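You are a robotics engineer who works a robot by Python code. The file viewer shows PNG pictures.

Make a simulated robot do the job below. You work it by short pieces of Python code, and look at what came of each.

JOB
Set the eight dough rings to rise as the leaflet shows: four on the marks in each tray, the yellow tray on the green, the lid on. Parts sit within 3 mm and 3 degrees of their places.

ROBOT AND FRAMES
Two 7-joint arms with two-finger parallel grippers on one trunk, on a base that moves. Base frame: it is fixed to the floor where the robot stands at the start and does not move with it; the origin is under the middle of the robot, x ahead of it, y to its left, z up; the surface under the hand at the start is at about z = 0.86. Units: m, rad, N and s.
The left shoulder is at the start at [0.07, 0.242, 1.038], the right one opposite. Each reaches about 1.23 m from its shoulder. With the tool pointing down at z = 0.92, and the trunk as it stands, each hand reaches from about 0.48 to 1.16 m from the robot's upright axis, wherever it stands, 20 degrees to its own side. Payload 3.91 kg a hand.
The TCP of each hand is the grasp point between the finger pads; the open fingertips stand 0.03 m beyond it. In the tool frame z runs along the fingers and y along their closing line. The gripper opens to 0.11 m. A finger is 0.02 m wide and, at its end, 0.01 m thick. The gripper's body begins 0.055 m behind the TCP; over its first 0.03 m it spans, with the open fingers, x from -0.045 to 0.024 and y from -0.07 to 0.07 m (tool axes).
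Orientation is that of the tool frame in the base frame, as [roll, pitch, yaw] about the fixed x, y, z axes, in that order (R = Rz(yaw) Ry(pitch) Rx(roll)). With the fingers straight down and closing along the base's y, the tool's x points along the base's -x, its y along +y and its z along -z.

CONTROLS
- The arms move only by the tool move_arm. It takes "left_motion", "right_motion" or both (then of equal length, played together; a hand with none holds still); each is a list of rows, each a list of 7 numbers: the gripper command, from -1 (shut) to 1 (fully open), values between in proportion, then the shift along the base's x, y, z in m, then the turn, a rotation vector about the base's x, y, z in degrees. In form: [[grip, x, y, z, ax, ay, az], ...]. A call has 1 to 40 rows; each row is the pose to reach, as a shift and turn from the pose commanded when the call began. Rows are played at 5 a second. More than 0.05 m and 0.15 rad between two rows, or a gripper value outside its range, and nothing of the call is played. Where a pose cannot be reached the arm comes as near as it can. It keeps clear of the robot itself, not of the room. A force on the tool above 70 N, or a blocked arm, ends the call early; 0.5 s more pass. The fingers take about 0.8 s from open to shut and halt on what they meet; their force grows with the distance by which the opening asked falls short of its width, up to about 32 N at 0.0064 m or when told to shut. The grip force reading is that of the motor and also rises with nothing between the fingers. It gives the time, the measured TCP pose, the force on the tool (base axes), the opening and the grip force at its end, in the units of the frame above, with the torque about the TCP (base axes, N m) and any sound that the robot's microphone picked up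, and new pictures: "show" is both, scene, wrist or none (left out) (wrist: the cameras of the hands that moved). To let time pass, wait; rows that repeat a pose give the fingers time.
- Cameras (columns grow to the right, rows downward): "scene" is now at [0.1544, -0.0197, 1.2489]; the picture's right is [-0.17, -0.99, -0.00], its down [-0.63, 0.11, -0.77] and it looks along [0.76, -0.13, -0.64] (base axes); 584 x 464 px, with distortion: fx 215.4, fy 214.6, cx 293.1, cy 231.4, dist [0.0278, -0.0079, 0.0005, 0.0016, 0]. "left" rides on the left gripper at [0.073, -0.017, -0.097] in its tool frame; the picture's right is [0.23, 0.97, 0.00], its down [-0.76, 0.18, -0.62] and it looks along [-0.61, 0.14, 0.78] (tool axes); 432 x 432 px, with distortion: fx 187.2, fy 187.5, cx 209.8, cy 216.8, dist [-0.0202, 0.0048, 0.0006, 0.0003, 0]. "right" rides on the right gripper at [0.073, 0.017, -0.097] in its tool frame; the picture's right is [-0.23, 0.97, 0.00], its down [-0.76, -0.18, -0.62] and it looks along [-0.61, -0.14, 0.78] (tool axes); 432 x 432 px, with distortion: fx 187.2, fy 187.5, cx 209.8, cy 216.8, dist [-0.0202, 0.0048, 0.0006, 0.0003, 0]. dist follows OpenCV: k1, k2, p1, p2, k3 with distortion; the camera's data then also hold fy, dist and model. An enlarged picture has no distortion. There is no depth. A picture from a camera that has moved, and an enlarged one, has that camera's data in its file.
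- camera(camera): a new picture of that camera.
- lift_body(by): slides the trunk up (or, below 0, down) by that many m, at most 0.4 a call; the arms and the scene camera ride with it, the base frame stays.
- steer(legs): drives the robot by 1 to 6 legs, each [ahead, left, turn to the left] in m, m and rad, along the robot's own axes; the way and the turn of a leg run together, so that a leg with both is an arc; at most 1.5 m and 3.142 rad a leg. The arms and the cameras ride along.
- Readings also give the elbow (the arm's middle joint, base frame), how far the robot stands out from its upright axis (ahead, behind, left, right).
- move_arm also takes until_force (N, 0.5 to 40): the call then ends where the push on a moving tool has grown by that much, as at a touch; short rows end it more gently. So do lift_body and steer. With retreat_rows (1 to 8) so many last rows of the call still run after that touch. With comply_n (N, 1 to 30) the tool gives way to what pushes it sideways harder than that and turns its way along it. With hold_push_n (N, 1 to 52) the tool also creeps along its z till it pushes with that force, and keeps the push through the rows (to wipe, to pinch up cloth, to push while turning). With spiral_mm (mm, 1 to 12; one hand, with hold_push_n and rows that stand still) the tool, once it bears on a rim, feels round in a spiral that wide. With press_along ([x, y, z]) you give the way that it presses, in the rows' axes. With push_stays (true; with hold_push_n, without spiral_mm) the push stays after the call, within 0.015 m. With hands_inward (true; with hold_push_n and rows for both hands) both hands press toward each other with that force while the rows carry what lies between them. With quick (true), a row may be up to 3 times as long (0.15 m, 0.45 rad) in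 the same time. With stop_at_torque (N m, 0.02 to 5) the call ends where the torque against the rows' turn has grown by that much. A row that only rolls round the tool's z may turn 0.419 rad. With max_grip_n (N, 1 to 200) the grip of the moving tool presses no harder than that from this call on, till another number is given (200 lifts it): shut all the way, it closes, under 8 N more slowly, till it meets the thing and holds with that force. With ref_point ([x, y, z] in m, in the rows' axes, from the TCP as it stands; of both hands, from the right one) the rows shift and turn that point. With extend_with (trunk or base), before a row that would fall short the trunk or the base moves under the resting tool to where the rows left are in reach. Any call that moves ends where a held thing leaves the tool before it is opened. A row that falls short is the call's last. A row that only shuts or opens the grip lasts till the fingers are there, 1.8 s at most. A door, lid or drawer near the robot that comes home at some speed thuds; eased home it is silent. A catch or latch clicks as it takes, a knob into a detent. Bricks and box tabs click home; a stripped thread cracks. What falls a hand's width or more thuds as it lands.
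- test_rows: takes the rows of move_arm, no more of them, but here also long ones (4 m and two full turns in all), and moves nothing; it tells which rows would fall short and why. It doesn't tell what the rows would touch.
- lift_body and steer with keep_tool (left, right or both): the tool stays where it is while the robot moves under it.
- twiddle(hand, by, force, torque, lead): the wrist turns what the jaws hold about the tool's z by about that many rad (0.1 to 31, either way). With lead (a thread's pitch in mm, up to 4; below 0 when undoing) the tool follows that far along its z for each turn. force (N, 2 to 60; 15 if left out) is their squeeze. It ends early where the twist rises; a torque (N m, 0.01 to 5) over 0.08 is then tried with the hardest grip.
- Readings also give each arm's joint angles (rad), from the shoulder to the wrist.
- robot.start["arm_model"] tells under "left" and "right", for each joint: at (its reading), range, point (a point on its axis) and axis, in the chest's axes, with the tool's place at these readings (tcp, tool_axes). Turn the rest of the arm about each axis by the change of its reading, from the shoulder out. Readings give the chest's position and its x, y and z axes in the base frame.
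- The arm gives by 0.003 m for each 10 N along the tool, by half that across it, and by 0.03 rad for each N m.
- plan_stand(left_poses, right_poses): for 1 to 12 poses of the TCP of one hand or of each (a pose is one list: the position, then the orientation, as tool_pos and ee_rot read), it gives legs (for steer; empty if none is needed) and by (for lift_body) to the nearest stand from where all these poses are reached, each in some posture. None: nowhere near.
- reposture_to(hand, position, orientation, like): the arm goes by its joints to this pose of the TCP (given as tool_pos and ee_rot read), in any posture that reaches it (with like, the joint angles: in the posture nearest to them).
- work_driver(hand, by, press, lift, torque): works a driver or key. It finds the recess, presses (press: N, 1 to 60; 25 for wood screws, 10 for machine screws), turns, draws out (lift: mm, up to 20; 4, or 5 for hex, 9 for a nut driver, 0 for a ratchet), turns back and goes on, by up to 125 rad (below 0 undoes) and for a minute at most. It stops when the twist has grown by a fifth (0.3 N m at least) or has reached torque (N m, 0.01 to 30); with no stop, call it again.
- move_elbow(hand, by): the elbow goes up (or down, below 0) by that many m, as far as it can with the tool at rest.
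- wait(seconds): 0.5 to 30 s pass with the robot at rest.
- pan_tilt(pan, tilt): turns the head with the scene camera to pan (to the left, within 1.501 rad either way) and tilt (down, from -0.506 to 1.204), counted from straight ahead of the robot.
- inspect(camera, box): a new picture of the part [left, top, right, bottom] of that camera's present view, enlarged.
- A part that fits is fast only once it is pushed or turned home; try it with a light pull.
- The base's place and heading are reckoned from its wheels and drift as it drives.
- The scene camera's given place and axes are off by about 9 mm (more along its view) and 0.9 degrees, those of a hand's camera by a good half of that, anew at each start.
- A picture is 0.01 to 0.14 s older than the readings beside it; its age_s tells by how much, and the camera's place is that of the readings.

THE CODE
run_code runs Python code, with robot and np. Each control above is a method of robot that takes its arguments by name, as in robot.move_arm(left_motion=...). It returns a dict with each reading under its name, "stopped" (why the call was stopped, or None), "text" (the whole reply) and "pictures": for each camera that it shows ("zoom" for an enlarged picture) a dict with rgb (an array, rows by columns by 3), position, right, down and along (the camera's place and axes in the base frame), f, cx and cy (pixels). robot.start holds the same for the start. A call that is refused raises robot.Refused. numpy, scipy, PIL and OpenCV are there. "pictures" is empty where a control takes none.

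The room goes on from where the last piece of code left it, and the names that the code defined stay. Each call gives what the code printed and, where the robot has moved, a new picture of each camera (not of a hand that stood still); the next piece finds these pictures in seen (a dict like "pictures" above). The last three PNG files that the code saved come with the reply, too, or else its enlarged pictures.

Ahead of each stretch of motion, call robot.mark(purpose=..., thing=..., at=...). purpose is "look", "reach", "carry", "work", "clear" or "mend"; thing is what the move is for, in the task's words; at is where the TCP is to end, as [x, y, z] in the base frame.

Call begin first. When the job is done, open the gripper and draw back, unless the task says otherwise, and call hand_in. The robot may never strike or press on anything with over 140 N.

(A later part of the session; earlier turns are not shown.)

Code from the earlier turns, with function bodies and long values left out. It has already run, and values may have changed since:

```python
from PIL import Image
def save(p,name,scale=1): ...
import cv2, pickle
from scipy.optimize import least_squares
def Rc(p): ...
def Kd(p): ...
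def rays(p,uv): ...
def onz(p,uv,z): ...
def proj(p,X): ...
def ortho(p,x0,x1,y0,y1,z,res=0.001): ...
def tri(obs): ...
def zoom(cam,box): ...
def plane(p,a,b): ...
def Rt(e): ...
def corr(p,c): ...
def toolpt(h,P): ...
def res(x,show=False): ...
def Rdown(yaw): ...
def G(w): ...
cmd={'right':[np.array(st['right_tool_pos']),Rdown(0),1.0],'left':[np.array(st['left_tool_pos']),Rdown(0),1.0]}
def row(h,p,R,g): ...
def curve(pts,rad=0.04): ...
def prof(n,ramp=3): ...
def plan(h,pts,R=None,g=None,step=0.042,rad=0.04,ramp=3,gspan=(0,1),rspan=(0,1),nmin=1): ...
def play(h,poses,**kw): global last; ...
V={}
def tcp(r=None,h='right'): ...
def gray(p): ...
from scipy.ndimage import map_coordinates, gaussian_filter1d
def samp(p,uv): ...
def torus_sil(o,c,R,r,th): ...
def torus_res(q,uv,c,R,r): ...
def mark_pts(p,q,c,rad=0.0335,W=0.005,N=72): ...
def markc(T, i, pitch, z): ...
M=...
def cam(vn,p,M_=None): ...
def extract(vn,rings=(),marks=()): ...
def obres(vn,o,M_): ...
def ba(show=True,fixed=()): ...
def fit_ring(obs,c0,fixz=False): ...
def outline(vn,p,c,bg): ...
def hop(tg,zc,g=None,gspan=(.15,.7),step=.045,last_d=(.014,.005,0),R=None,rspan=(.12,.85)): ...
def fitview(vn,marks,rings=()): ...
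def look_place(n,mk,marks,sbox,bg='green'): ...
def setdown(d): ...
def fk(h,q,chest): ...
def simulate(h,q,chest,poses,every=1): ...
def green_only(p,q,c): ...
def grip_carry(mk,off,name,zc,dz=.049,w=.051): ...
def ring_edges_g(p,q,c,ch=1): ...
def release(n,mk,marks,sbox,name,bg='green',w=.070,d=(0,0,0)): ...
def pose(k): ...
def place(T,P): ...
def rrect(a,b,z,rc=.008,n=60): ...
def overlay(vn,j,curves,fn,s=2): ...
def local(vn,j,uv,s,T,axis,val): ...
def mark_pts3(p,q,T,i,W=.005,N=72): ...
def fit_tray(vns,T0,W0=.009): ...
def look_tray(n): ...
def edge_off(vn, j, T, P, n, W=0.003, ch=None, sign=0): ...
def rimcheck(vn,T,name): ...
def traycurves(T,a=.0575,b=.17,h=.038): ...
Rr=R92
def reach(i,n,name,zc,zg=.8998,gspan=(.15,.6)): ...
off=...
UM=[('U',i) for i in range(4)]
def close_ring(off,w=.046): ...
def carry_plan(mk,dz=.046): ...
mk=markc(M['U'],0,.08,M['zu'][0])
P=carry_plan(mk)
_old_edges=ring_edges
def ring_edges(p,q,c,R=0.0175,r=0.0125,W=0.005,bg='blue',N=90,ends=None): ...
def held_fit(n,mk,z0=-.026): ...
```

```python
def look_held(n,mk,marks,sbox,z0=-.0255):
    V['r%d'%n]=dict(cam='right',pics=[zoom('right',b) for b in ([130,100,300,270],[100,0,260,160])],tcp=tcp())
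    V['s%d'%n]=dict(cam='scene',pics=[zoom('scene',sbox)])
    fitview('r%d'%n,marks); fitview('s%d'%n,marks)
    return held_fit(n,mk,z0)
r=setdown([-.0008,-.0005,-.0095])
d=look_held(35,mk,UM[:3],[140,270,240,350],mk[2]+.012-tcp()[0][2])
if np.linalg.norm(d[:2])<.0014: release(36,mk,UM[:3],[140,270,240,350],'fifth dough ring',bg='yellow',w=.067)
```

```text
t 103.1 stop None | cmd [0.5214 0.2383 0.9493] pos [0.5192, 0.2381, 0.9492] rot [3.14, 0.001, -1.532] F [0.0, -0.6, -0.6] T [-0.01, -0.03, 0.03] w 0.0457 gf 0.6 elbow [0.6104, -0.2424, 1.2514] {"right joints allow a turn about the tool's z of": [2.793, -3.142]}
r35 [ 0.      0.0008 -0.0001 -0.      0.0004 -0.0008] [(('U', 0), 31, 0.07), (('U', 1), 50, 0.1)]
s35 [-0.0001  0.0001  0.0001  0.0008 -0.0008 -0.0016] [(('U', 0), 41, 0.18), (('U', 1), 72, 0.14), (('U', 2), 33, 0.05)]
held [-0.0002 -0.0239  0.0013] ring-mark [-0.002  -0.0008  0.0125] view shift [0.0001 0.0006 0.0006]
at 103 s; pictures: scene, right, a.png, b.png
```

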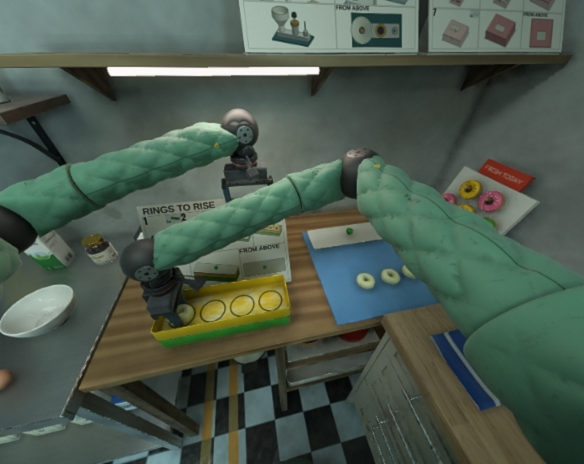

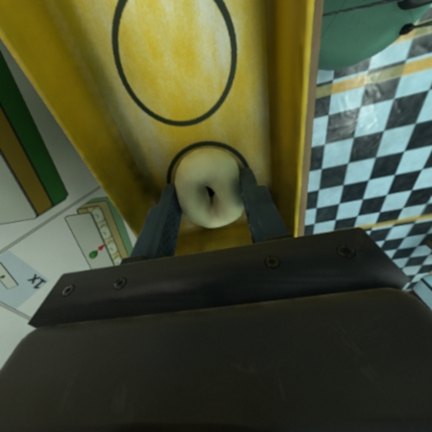

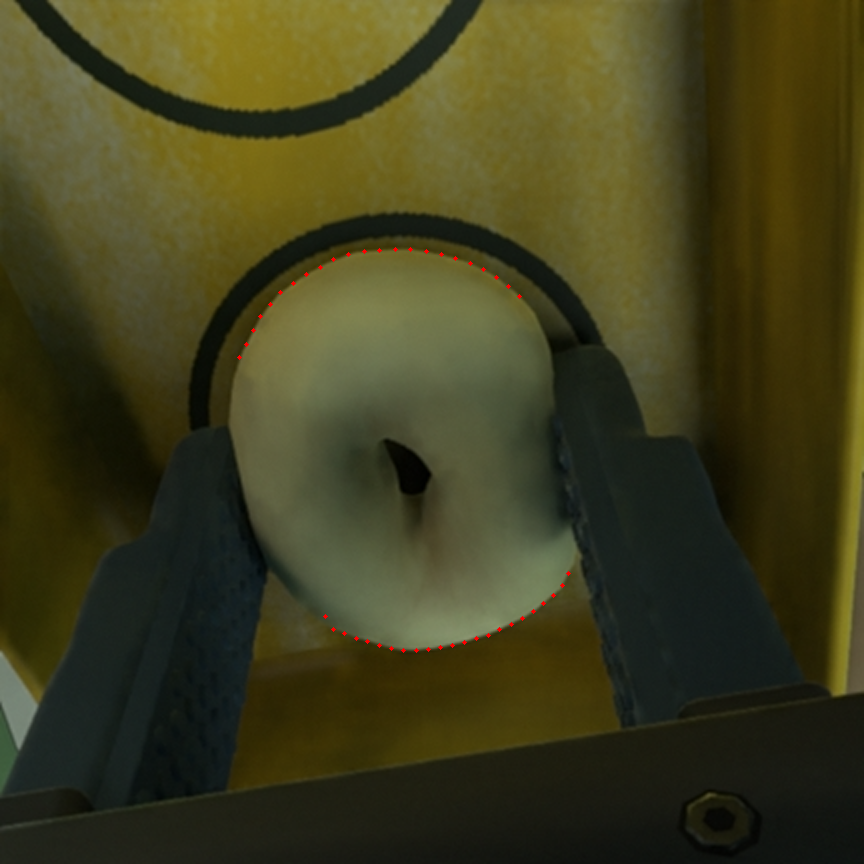

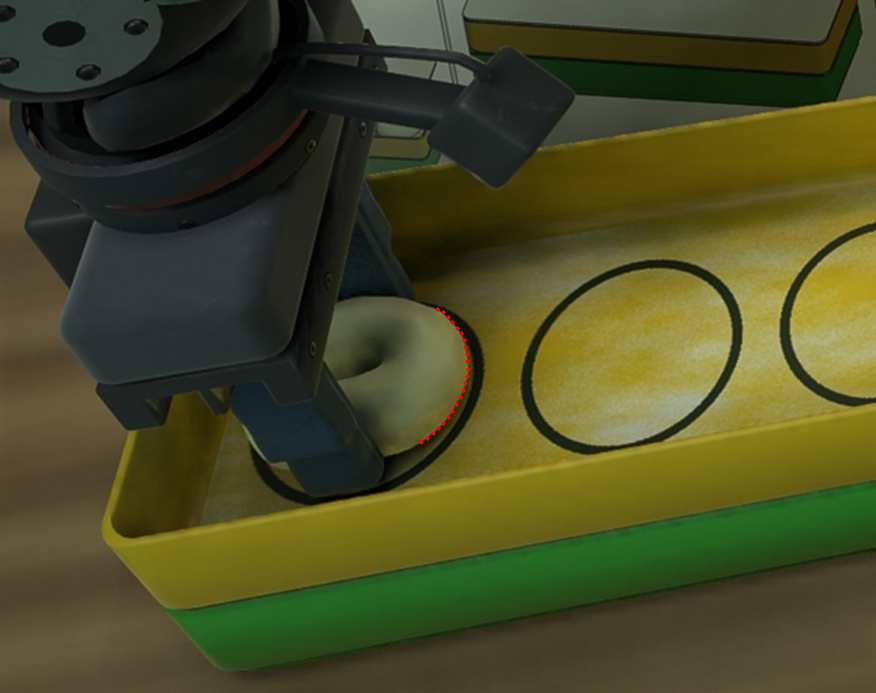

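```python
p0=cmd['right'][0].copy()
r=play('right',[(p0+[.0022,.0008,.0003],Rr,cmd['right'][2])])
d=look_held(35,mk,UM[:3],[140,270,240,350],mk[2]+.012-tcp()[0][2])
if np.linalg.norm(d[:2])<.0016: release(36,mk,UM[:3],[140,270,240,350],'fifth dough ring',bg='yellow',w=.067)
```

```text
t 103.6 stop None | cmd [0.5236 0.2391 0.9496] pos [0.5224, 0.2398, 0.9493] rot [3.139, 0.001, -1.532] F [-0.5, 0.6, -0.1] T [-0.01, 0.0, 0.01] w 0.0457 gf 0.3 elbow [0.6104, -0.2424, 1.2514] {"right joints allow a turn about the tool's z of": [2.793, -3.142]}
r35 [ 0.0012 -0.0002  0.0005 -0.0001  0.0014  0.0001] [(('U', 0), 32, 0.05), (('U', 1), 49, 0.07)]
s35 [-0.     -0.     -0.0001  0.0008 -0.0009 -0.0017] [(('U', 0), 40, 0.24), (('U', 1), 72, 0.14), (('U', 2), 33, 0.06)]
held [-0.0007 -0.0259  0.0019] ring-mark [0.0012 0.0014 0.0106] view shift [-0.0012  0.0004 -0.0005]
at 104 s; pictures: scene, a.png, b.png
```

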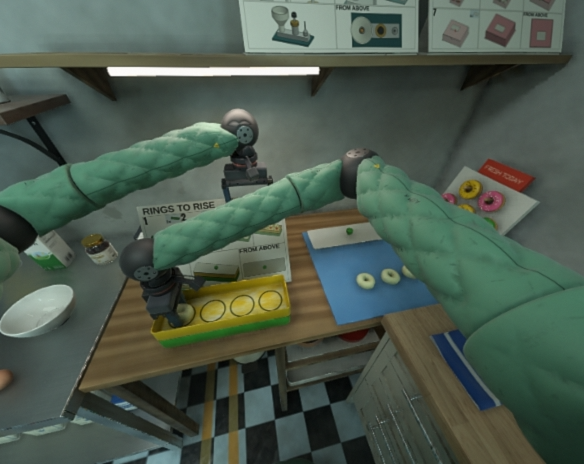

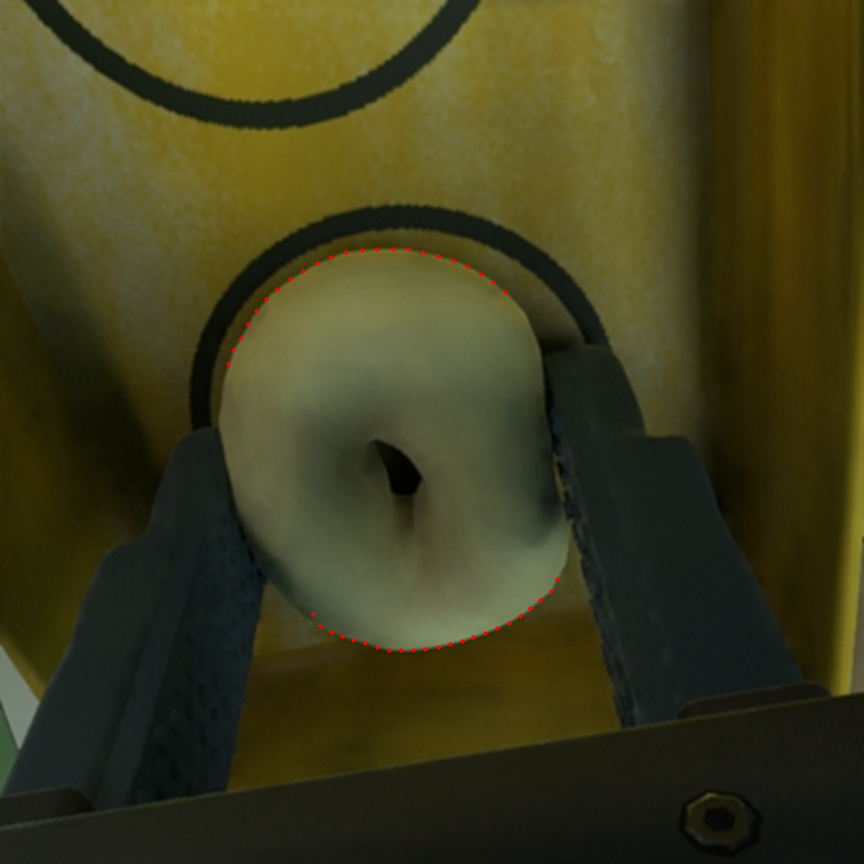

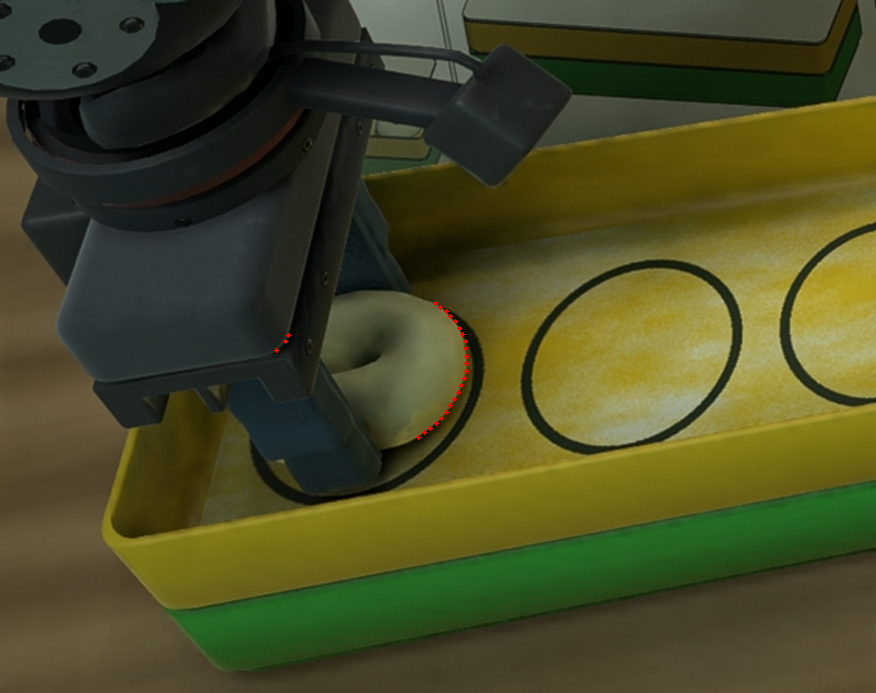

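```python
def floor_off(n,mk):
    vn='r%d'%n; p=V[vn]['pics'][0]; o=outline(vn,p,mk+[0,0,.012],'yellow'); print('outline off',o[0]-mk,o[2]); return o[0]-mk
d=floor_off(35,mk)
if np.linalg.norm(d[:2])<.0016: release(36,mk,UM[:3],[140,270,240,350],'fifth dough ring',bg='yellow',w=.067)
```

```text
outline off [-0.0021 -0.0002  0.012 ] 82
at 104 s; pictures: none, as the robot has not moved
```

```python
print(onz(cam('r35',V['r35']['pics'][0]),(399/2,467/2),mk[2]+.012)-mk)
release(36,mk,UM[:3],[140,270,240,350],'fifth dough ring',bg='yellow',w=.067)
```

```text
[[0.0007 0.0005 0.012 ]]
t 105.0 stop None | cmd [0.5236 0.2391 0.9496] pos [0.5224, 0.24, 0.9498] rot [3.137, -0.001, -1.532] F [0.0, 0.5, -0.9] T [-0.03, 0.01, 0.01] w 0.0672 gf 0.1 elbow [0.6131, -0.2413, 1.2541] {'left_mean force': [-0.18, -0.27, -0.14], 'right_mean force': [-0.07, 0.06, -0.43], "right joints allow a turn about the tool's z of": [2.793, -3.142]}
r36 [ 0.0006 -0.0001 -0.0004  0.0004  0.0012 -0.0004] [(('U', 0), 38, 0.1), (('U', 1), 26, 0.06)]
(np.float64(0.001480290411898653), 90, array([55.4, 58.3, 55.8, 58.6, 60.4, 61.8, 62.1, 61.7, 61.2, 59.3, 55.9, 54.1])) off [-0.0003 -0.0001  0.012 ]
s36 [-0.     -0.     -0.      0.0006 -0.0008 -0.0011] [(('U', 0), 28, 0.15), (('U', 1), 72, 0.12), (('U', 2), 33, 0.07)]
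(np.float64(0.0014700095665759587), 59, array([57.9, 56.5, 56.4, 61.5, 61.9, 62. , 62.1, 61.4, 60.8, 60.1, 58.9, 58.7])) off [-0.0004 -0.0006  0.012 ]
at 105 s; pictures: scene, right, a.png, b.png
```

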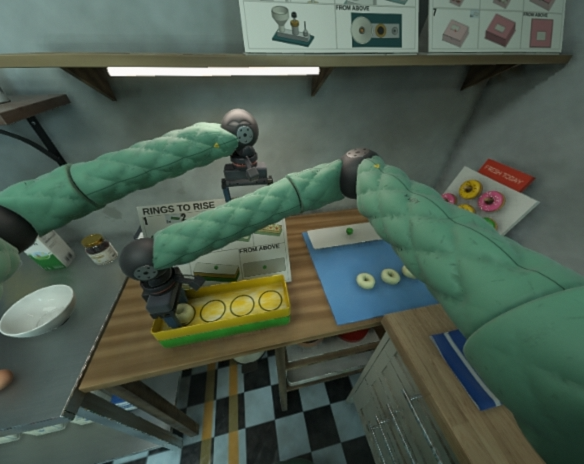

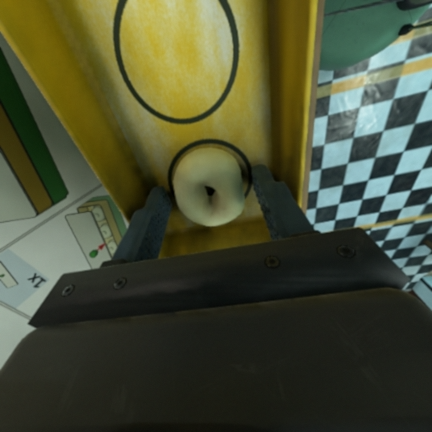

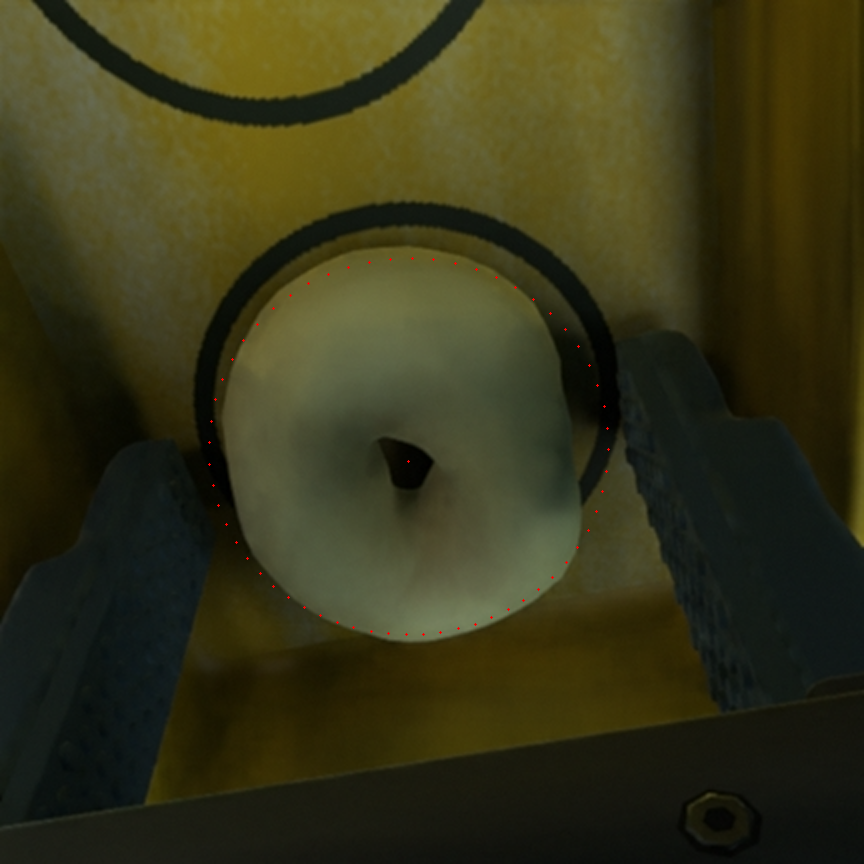

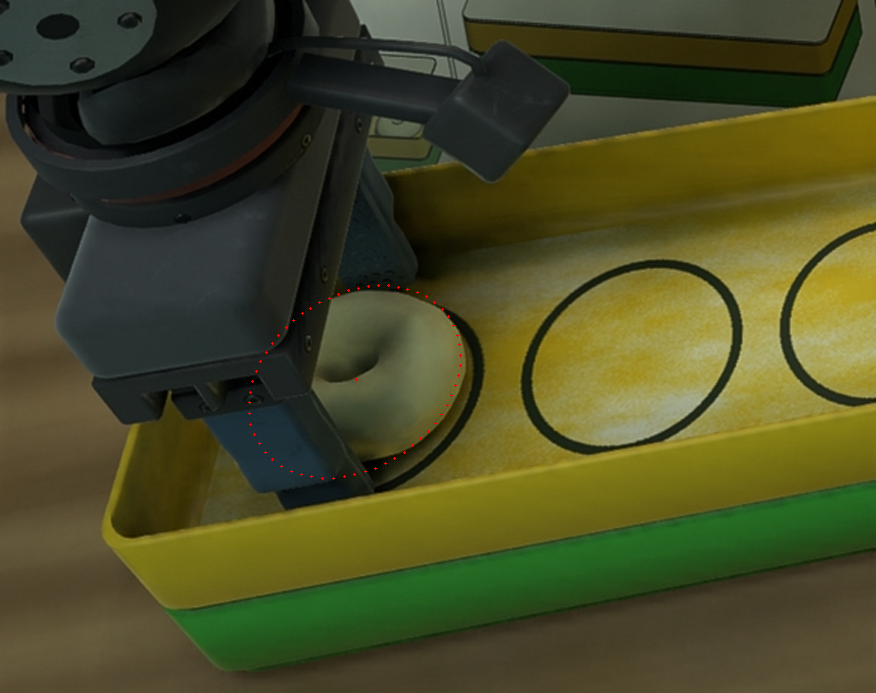

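```python
off=reach(5,37,'sixth dough ring',1.025)
V['s37']=dict(cam='scene',pics=[zoom('scene',b) for b in ([140,280,225,355],[230,268,305,335],[185,275,270,345])]); fitview('s37',UM); save(V['s37']['pics'][0],'b.png',1.5)
o=outline('s37',V['s37']['pics'][0],mk+[0,0,.012],'yellow'); print(o[1:],o[0]-mk)
```

```text
t 110.1 stop None | cmd [ 0.5792 -0.3239  0.8998] pos [0.578, -0.3227, 0.899] rot [3.141, 0.003, -1.531] F [-1.1, 0.4, -1.3] T [-0.03, 0.01, 0.02] w 0.0758 gf 0.0 elbow [0.3209, -0.7244, 1.2587] {"right joints allow a turn about the tool's z of": [3.491, -2.443]}
(array([ 0.5781, -0.3202,  0.878 ]), np.float64(0.0006385257977668031), 71, array([59.8, 60. , 60.9, 61.5, 61.6, 61.2, 60.6, 60.1, 60.2, 59.9, 59.8, 59.6])) ring-tcp [ 0.0001  0.0025 -0.021 ]
s37 [-0.0001  0.0002 -0.0002  0.0007 -0.0005 -0.0005] [(('U', 0), 45, 0.3), (('U', 1), 72, 0.25), (('U', 2), 72, 0.07), (('U', 3), 72, 0.08)]
(np.float64(0.0013547430003266938), 90, array([55.6, 56.1, 58. , 60.2, 61.2, 62.3, 62.7, 62.1, 60.9, 60.5, 58.5, 56.7])) [-0.0002  0.0004  0.012 ]
at 110 s; pictures: scene, right, a.png, b.png
```

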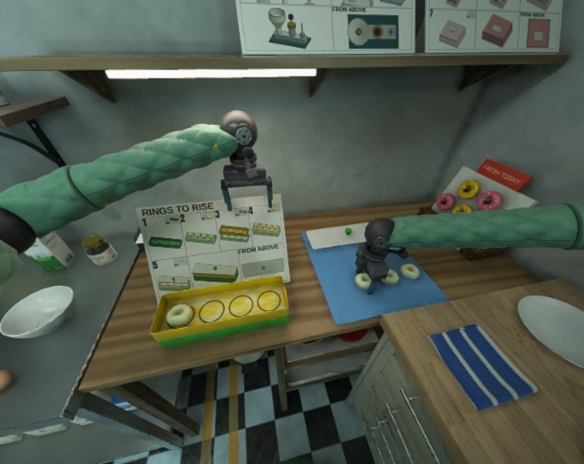

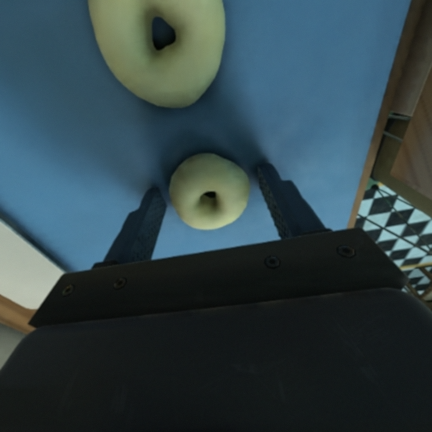

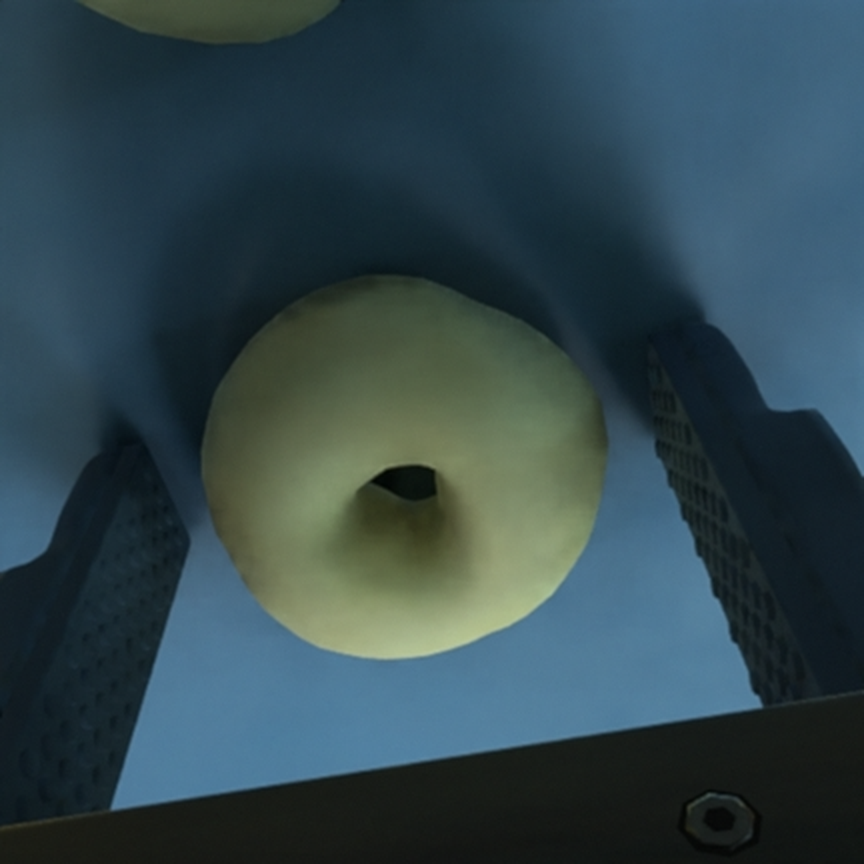

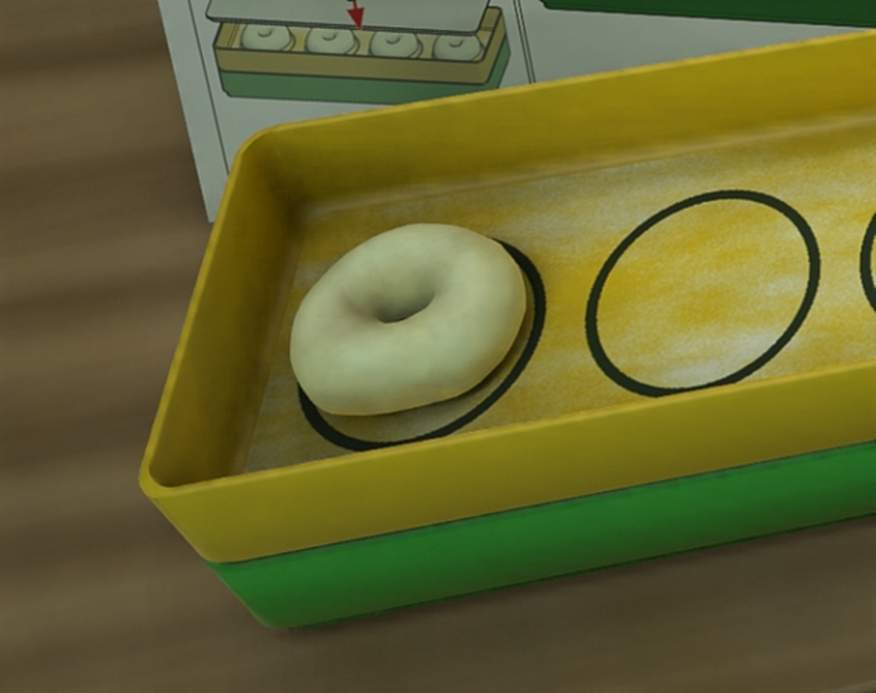

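```python
r=close_ring(off*[1,.6,1],.047)
mk=markc(M['U'],1,.08,M['zu'][0]); P=carry_plan(mk+[.0003,-.0003,0],.043)
robot.mark(purpose='carry',thing='sixth dough ring',at=[float(mk[0]),float(mk[1]),.95])
r=play('right',P,quick=True)
d=look_held(38,mk,UM[1:],[170,265,280,345])
```

```text
t 112.4 stop None | cmd [ 0.5792 -0.3229  0.9   ] pos [0.5766, -0.3209, 0.9004] rot [3.139, 0.005, -1.531] F [-1.1, -0.8, -0.4] T [-0.05, 0.01, 0.03] w 0.0475 gf 0.9 elbow [0.3222, -0.7243, 1.2584] {'left_mean force': [-0.1, -0.08, 0.04], 'right_mean force': [-0.19, 0.0, 0.06], "right joints allow a turn about the tool's z of": [3.491, -2.443]}
t 116.0 stop None | cmd [0.5258 0.1586 0.9558] pos [0.5254, 0.1577, 0.9583] rot [3.139, 0.003, -1.531] F [-0.8, -0.4, -0.1] T [-0.01, 0.0, 0.0] w 0.0471 gf 1.5 elbow [0.6054, -0.3243, 1.2603] {"right joints allow a turn about the tool's z of": [2.793, -3.142]}
r38 [-0.0001  0.0004  0.0003 -0.0004  0.0007 -0.0013] [(('U', 1), 33, 0.09), (('U', 2), 51, 0.08)]
s38 [-0.0001  0.0001  0.      0.0007 -0.0007 -0.0011] [(('U', 1), 42, 0.17), (('U', 2), 72, 0.13), (('U', 3), 55, 0.09)]
held [ 0.0014 -0.0248  0.0008] ring-mark [ 0.001  -0.0029  0.0207] view shift [0.0002 0.0005 0.0001]
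at 116 s; pictures: scene, right, a.png, b.png
```

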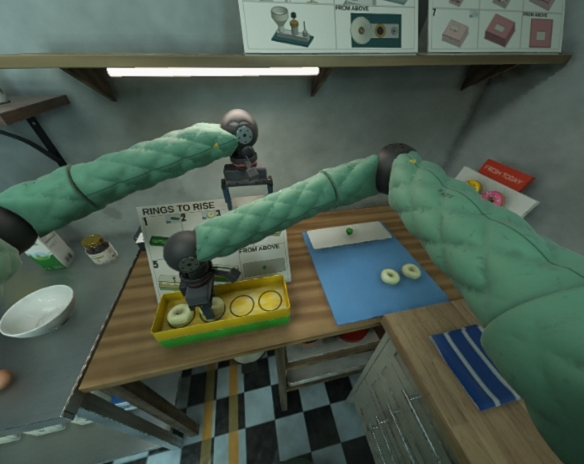

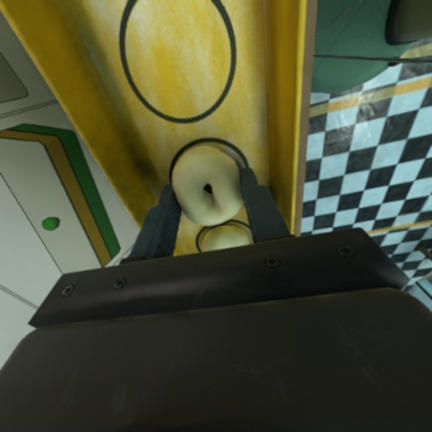

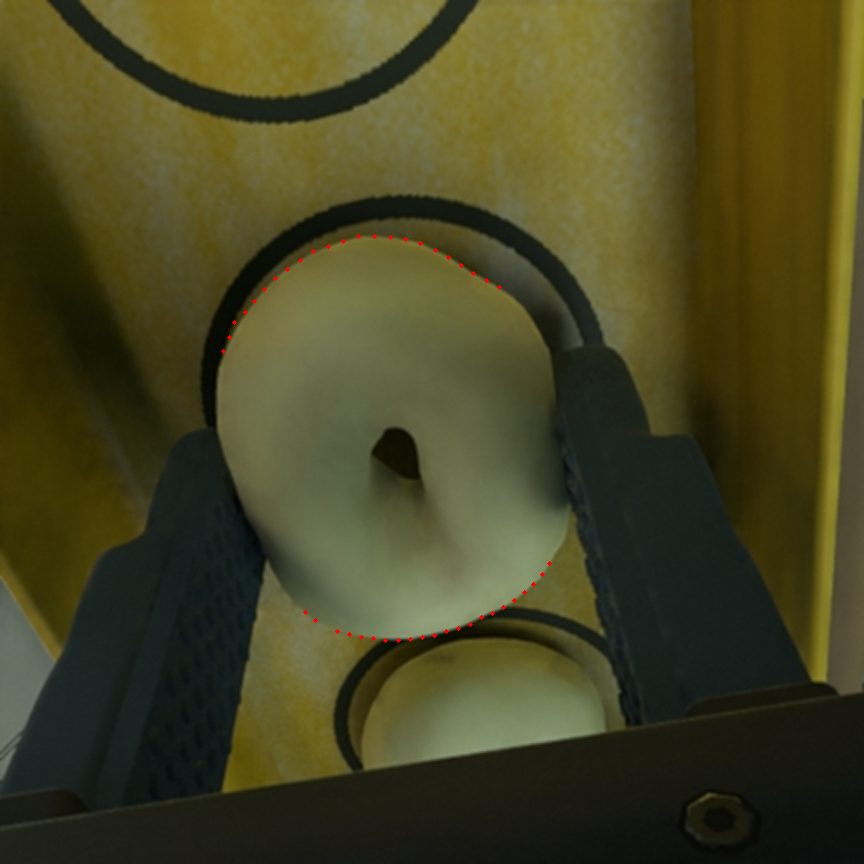

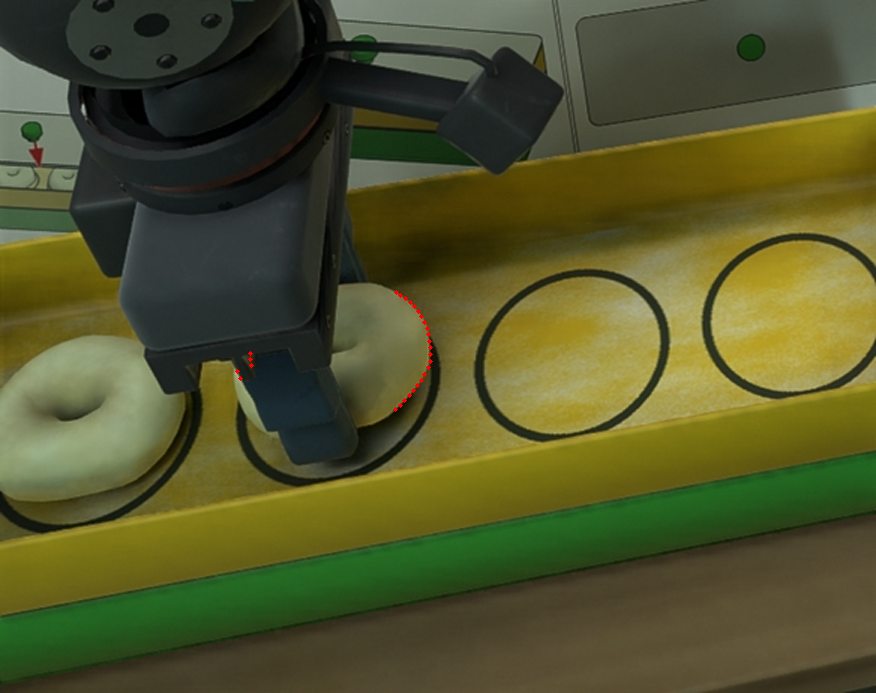

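```python
r=setdown([-.0002,.0017,-.0072])
def finish(n,mk,marks,sbox,name):
    d=look_held(n,mk,marks,sbox,mk[2]+.012-tcp()[0][2])
    d[0]+=.5*(Rc(V['r%d'%n]['pics'][0])@M['v_r%d'%n][:3])[0]
    if np.linalg.norm(d[:2])<.0015: release(n+1,mk,marks,sbox,name,bg='yellow',w=.067)
finish(39,mk,UM[1:],[170,265,280,345],'sixth dough ring')
```

```text
t 117.5 stop None | cmd [0.5256 0.1603 0.9486] pos [0.5242, 0.1611, 0.9477] rot [3.139, 0.001, -1.531] F [1.2, -0.4, 0.0] T [0.04, -0.02, 0.04] w 0.0471 gf 0.9 elbow [0.6051, -0.3206, 1.2539] {"right joints allow a turn about the tool's z of": [2.793, -3.142]}
r39 [-0.0011 -0.0003 -0.0001  0.0001 -0.0002 -0.0009] [(('U', 1), 33, 0.07), (('U', 2), 43, 0.08)]
s39 [-0.      0.0001 -0.      0.0007 -0.0007 -0.0012] [(('U', 1), 38, 0.15), (('U', 2), 72, 0.13), (('U', 3), 54, 0.11)]
held [ 0.0027 -0.0202  0.0005] ring-mark [-0.0001 -0.0007  0.0147] view shift [ 0.001  -0.0004 -0.0001]
t 118.3 stop None | cmd [0.5256 0.1603 0.9486] pos [0.5244, 0.1626, 0.949] rot [3.139, 0.001, -1.531] F [0.3, -0.3, -0.2] T [0.0, -0.01, -0.05] w 0.0667 gf 0.0 elbow [0.6051, -0.3206, 1.2539] {'left_mean force': [-0.06, -0.19, 0.23], 'right_mean force': [-0.09, -0.12, -0.08], "right joints allow a turn about the tool's z of": [2.793, -3.142]}
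r40 [ 0.0003 -0.0001  0.0011  0.0002  0.0009 -0.0001] [(('U', 1), 42, 0.08), (('U', 2), 25, 0.08)]
(np.float64(0.001756689696042134), 89, array([52.9, 53.2, 55.8, 58.6, 60.2, 62.1, 62.6, 61.3, 60.2, 58.7, 57. , 54.3])) off [0.001  0.0007 0.012 ]
s40 [ 0.     -0.     -0.0001  0.0006 -0.0007 -0.0008] [(('U', 1), 25, 0.14), (('U', 2), 72, 0.12), (('U', 3), 54, 0.11)]
(np.float64(0.001541687668979501), 50, array([60.4, 57. , 54.7, 55.8, 57. , 58.8, 59.7, 60.3, 60.2, 60.1, 60.3, 60.5])) off [-0.0002 -0.0001  0.012 ]
at 118 s; pictures: scene, right, a.png, b.png
```

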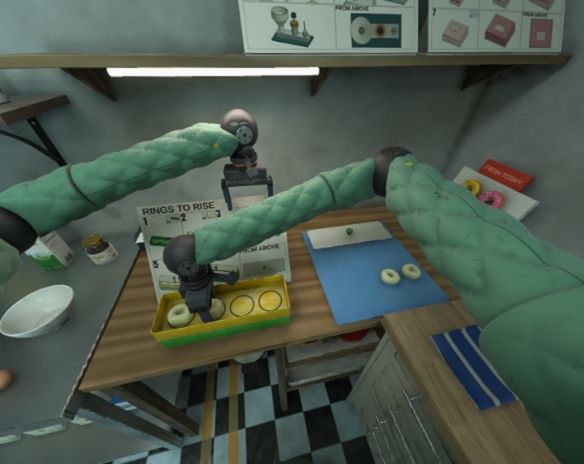

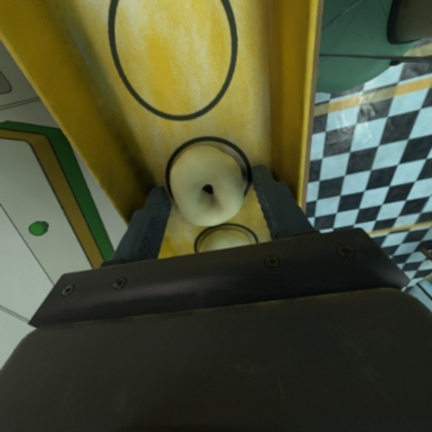

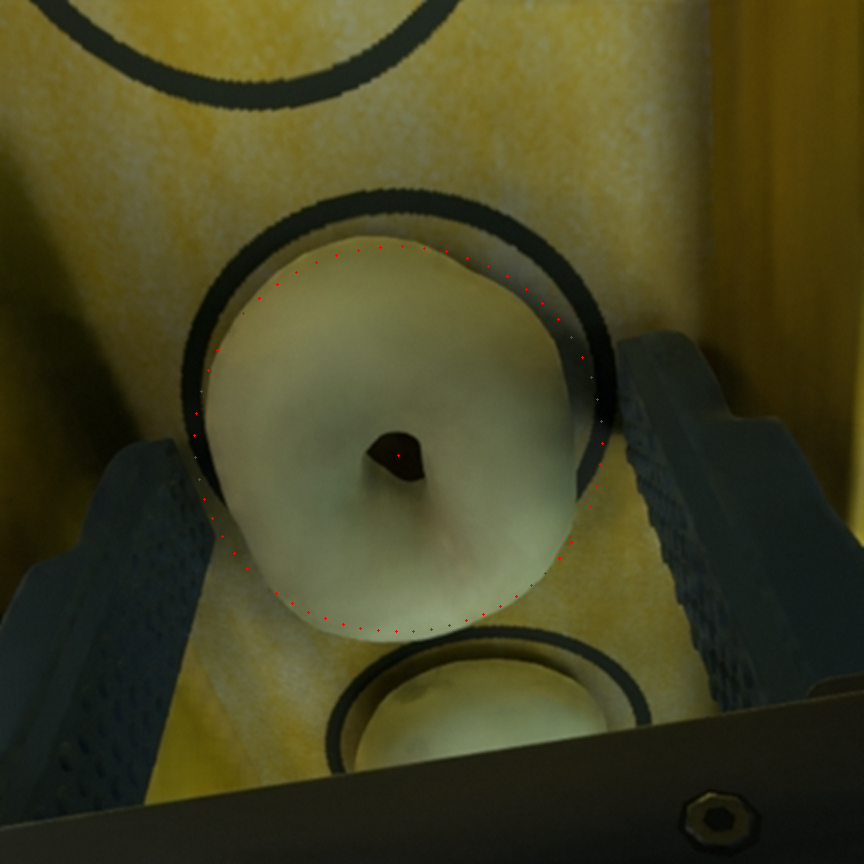

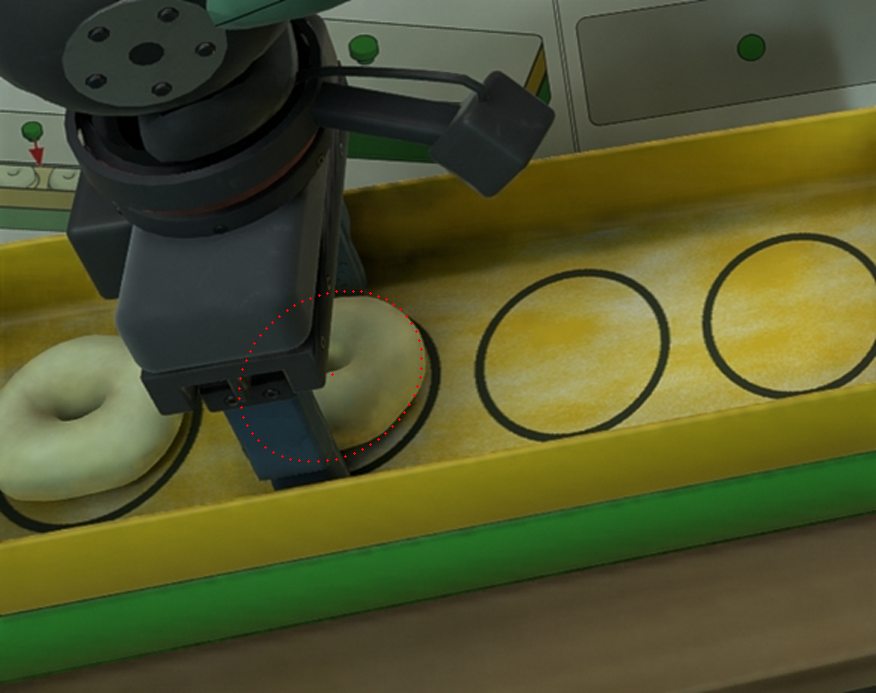

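```python
off=reach(6,41,'seventh dough ring',1.025)
def check_upper(n,k):
    vn='s%d'%n; V[vn]=dict(cam='scene',pics=[zoom('scene',b) for b in ([140,280,225,355],[230,268,305,335],[185,275,270,345])]); fitview(vn,UM); save(V[vn]['pics'][2],'b.png',1.5)
    for i in range(k):
        m=markc(M['U'],i,.08,M['zu'][0]); o=outline(vn,V[vn]['pics'][[0,2,2,1][i]],m+[0,0,.012],'yellow'); print(i,o[1:],o[0]-m)
check_upper(41,2)
```

```text
t 123.6 stop None | cmd [ 0.5836 -0.4141  0.8998] pos [0.5814, -0.4146, 0.8991] rot [3.138, 0.005, -1.529] F [0.1, 0.0, 0.0] T [0.0, -0.01, 0.01] w 0.074 gf 0.1 elbow [0.248, -0.7546, 1.2599] {"right joints allow a turn about the tool's z of": [3.665, -2.269]}
(array([ 0.5829, -0.413 ,  0.878 ]), np.float64(0.0005085104239544405), 73, array([58.7, 58.7, 59.1, 59. , 59.5, 60. , 59.7, 59.1, 59.7, 59.6, 59.1, 59. ])) ring-tcp [ 0.0015  0.0016 -0.0211]
s41 [-0.0002  0.0002  0.      0.0007 -0.0004 -0.0011] [(('U', 0), 45, 0.32), (('U', 1), 45, 0.4), (('U', 2), 72, 0.13), (('U', 3), 72, 0.1)]
0 (np.float64(0.0013524547498293422), 90, array([55.6, 56.1, 57.9, 60.2, 61.1, 62.3, 62.7, 62. , 60.9, 60.4, 58.4, 56.7])) [-0.0004  0.0003  0.012 ]
1 (np.float64(0.0013074620122393305), 89, array([55.1, 56.1, 58.7, 60.6, 61.4, 62.6, 62.7, 62.1, 61. , 59.8, 59.1, 57.1])) [0.0002 0.0008 0.012 ]
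at 124 s; pictures: scene, right, a.png, b.png
```

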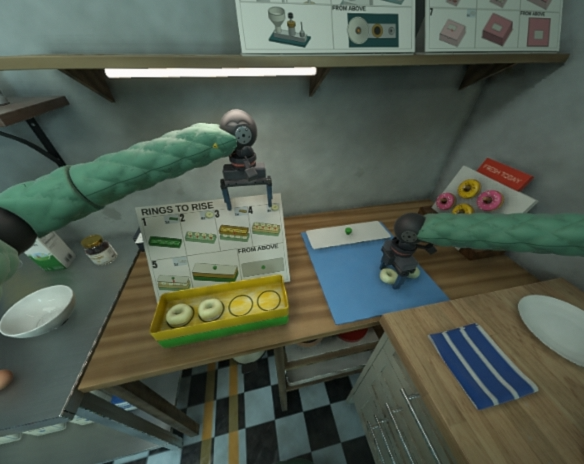

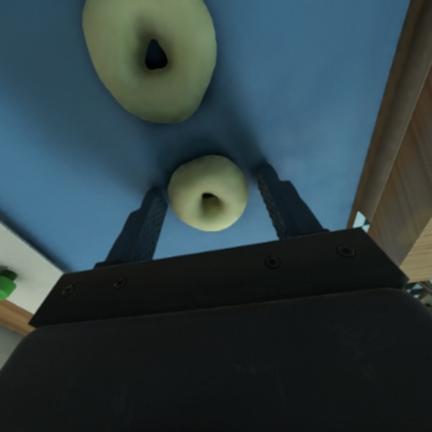

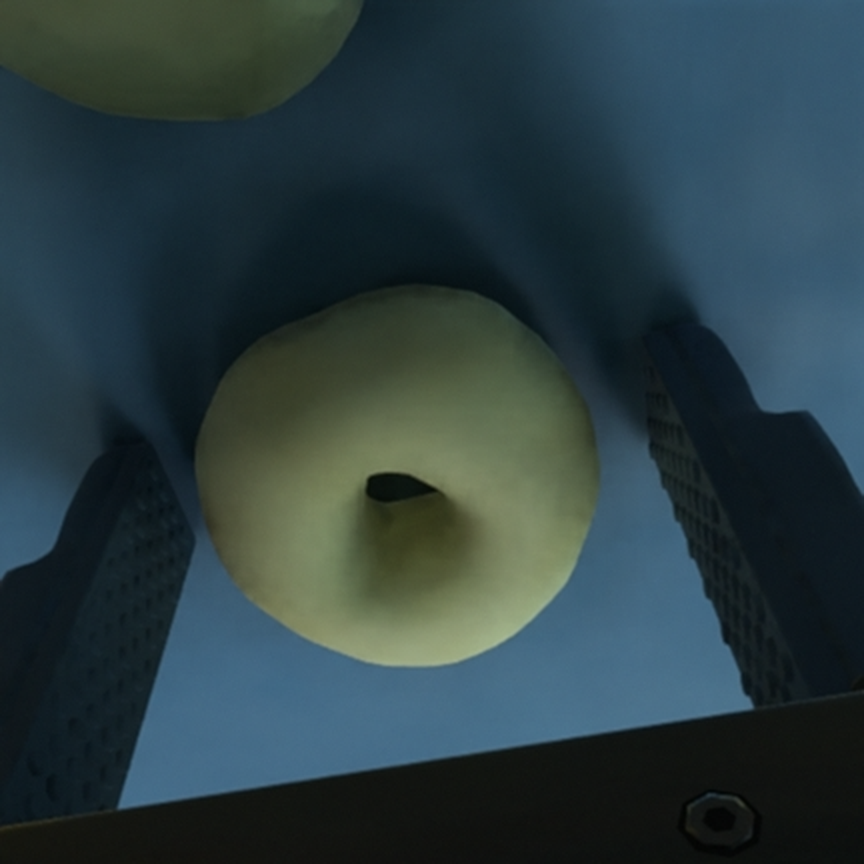

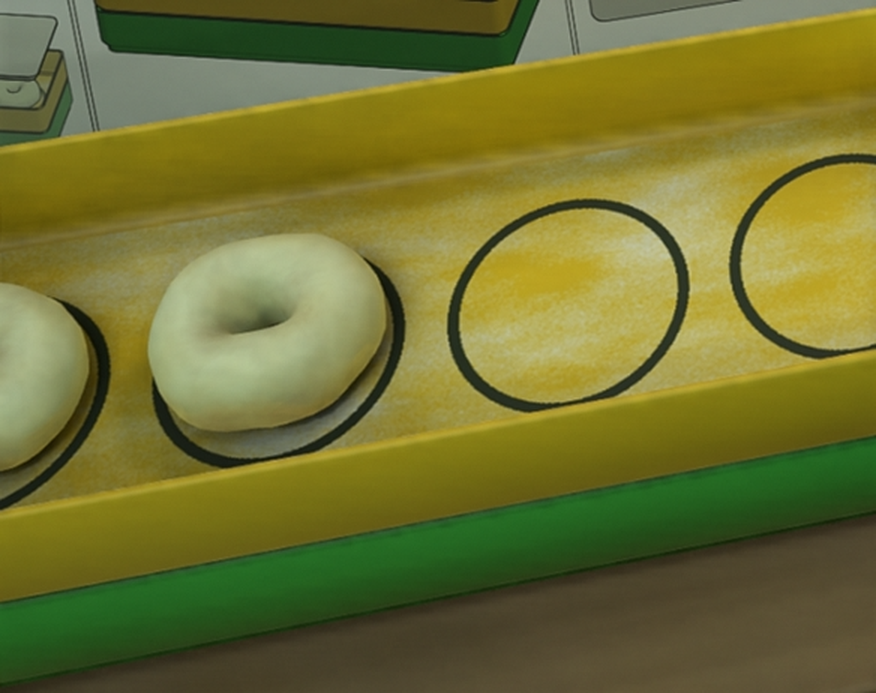

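```python
def close_ring(off,w=.047):
    d=np.array([off[0]*.5,off[1]*.3,.8986-tcp()[0][2]]); p0=cmd['right'][0]+d
    return play('right',[(p0,Rr,G(v)) for v in (.064,.054,w)])
mk=markc(M['U'],2,.08,M['zu'][0])
r=close_ring(off)
P=carry_plan(mk+[0,.0005,0],.042)
robot.mark(purpose='carry',thing='seventh dough ring',at=[float(mk[0]),float(mk[1]),.95])
r=play('right',P,quick=True)
d=look_held(42,mk,UM[1:],[200,262,305,340])
```

```text
t 125.8 stop None | cmd [ 0.5844 -0.4136  0.8993] pos [0.5829, -0.413, 0.8991] rot [-3.137, 0.003, -1.531] F [-0.1, 0.0, 0.3] T [-0.01, 0.02, 0.03] w 0.0455 gf 1.3 elbow [0.248, -0.7546, 1.2599] {'left_mean force': [0.16, -0.03, -0.13], 'right_mean force': [0.01, -0.04, 0.3], "right joints allow a turn about the tool's z of": [3.665, -2.269]}
t 129.6 stop None | cmd [0.5287 0.0794 0.9548] pos [0.5286, 0.0813, 0.9557] rot [-3.14, -0.001, -1.53] F [-0.7, -0.6, -0.3] T [0.02, -0.03, -0.02] w 0.0455 gf 1.0 elbow [0.5871, -0.4039, 1.2603] {"right joints allow a turn about the tool's z of": [2.967, -3.142]}
r42 [-0.0004 -0.0004 -0.0001  0.0003 -0.0001 -0.0004] [(('U', 1), 18, 0.22), (('U', 2), 34, 0.08), (('U', 3), 49, 0.06)]
s42 [-0.0001  0.0001  0.0001  0.0005 -0.0009 -0.0014] [(('U', 1), 38, 0.4), (('U', 2), 42, 0.15), (('U', 3), 72, 0.12)]
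held [-0.001  -0.0243  0.0013] ring-mark [0.0008 0.0031 0.0186] view shift [ 0.0003 -0.0004 -0.0001]
at 130 s; pictures: scene, right, a.png, b.png
```

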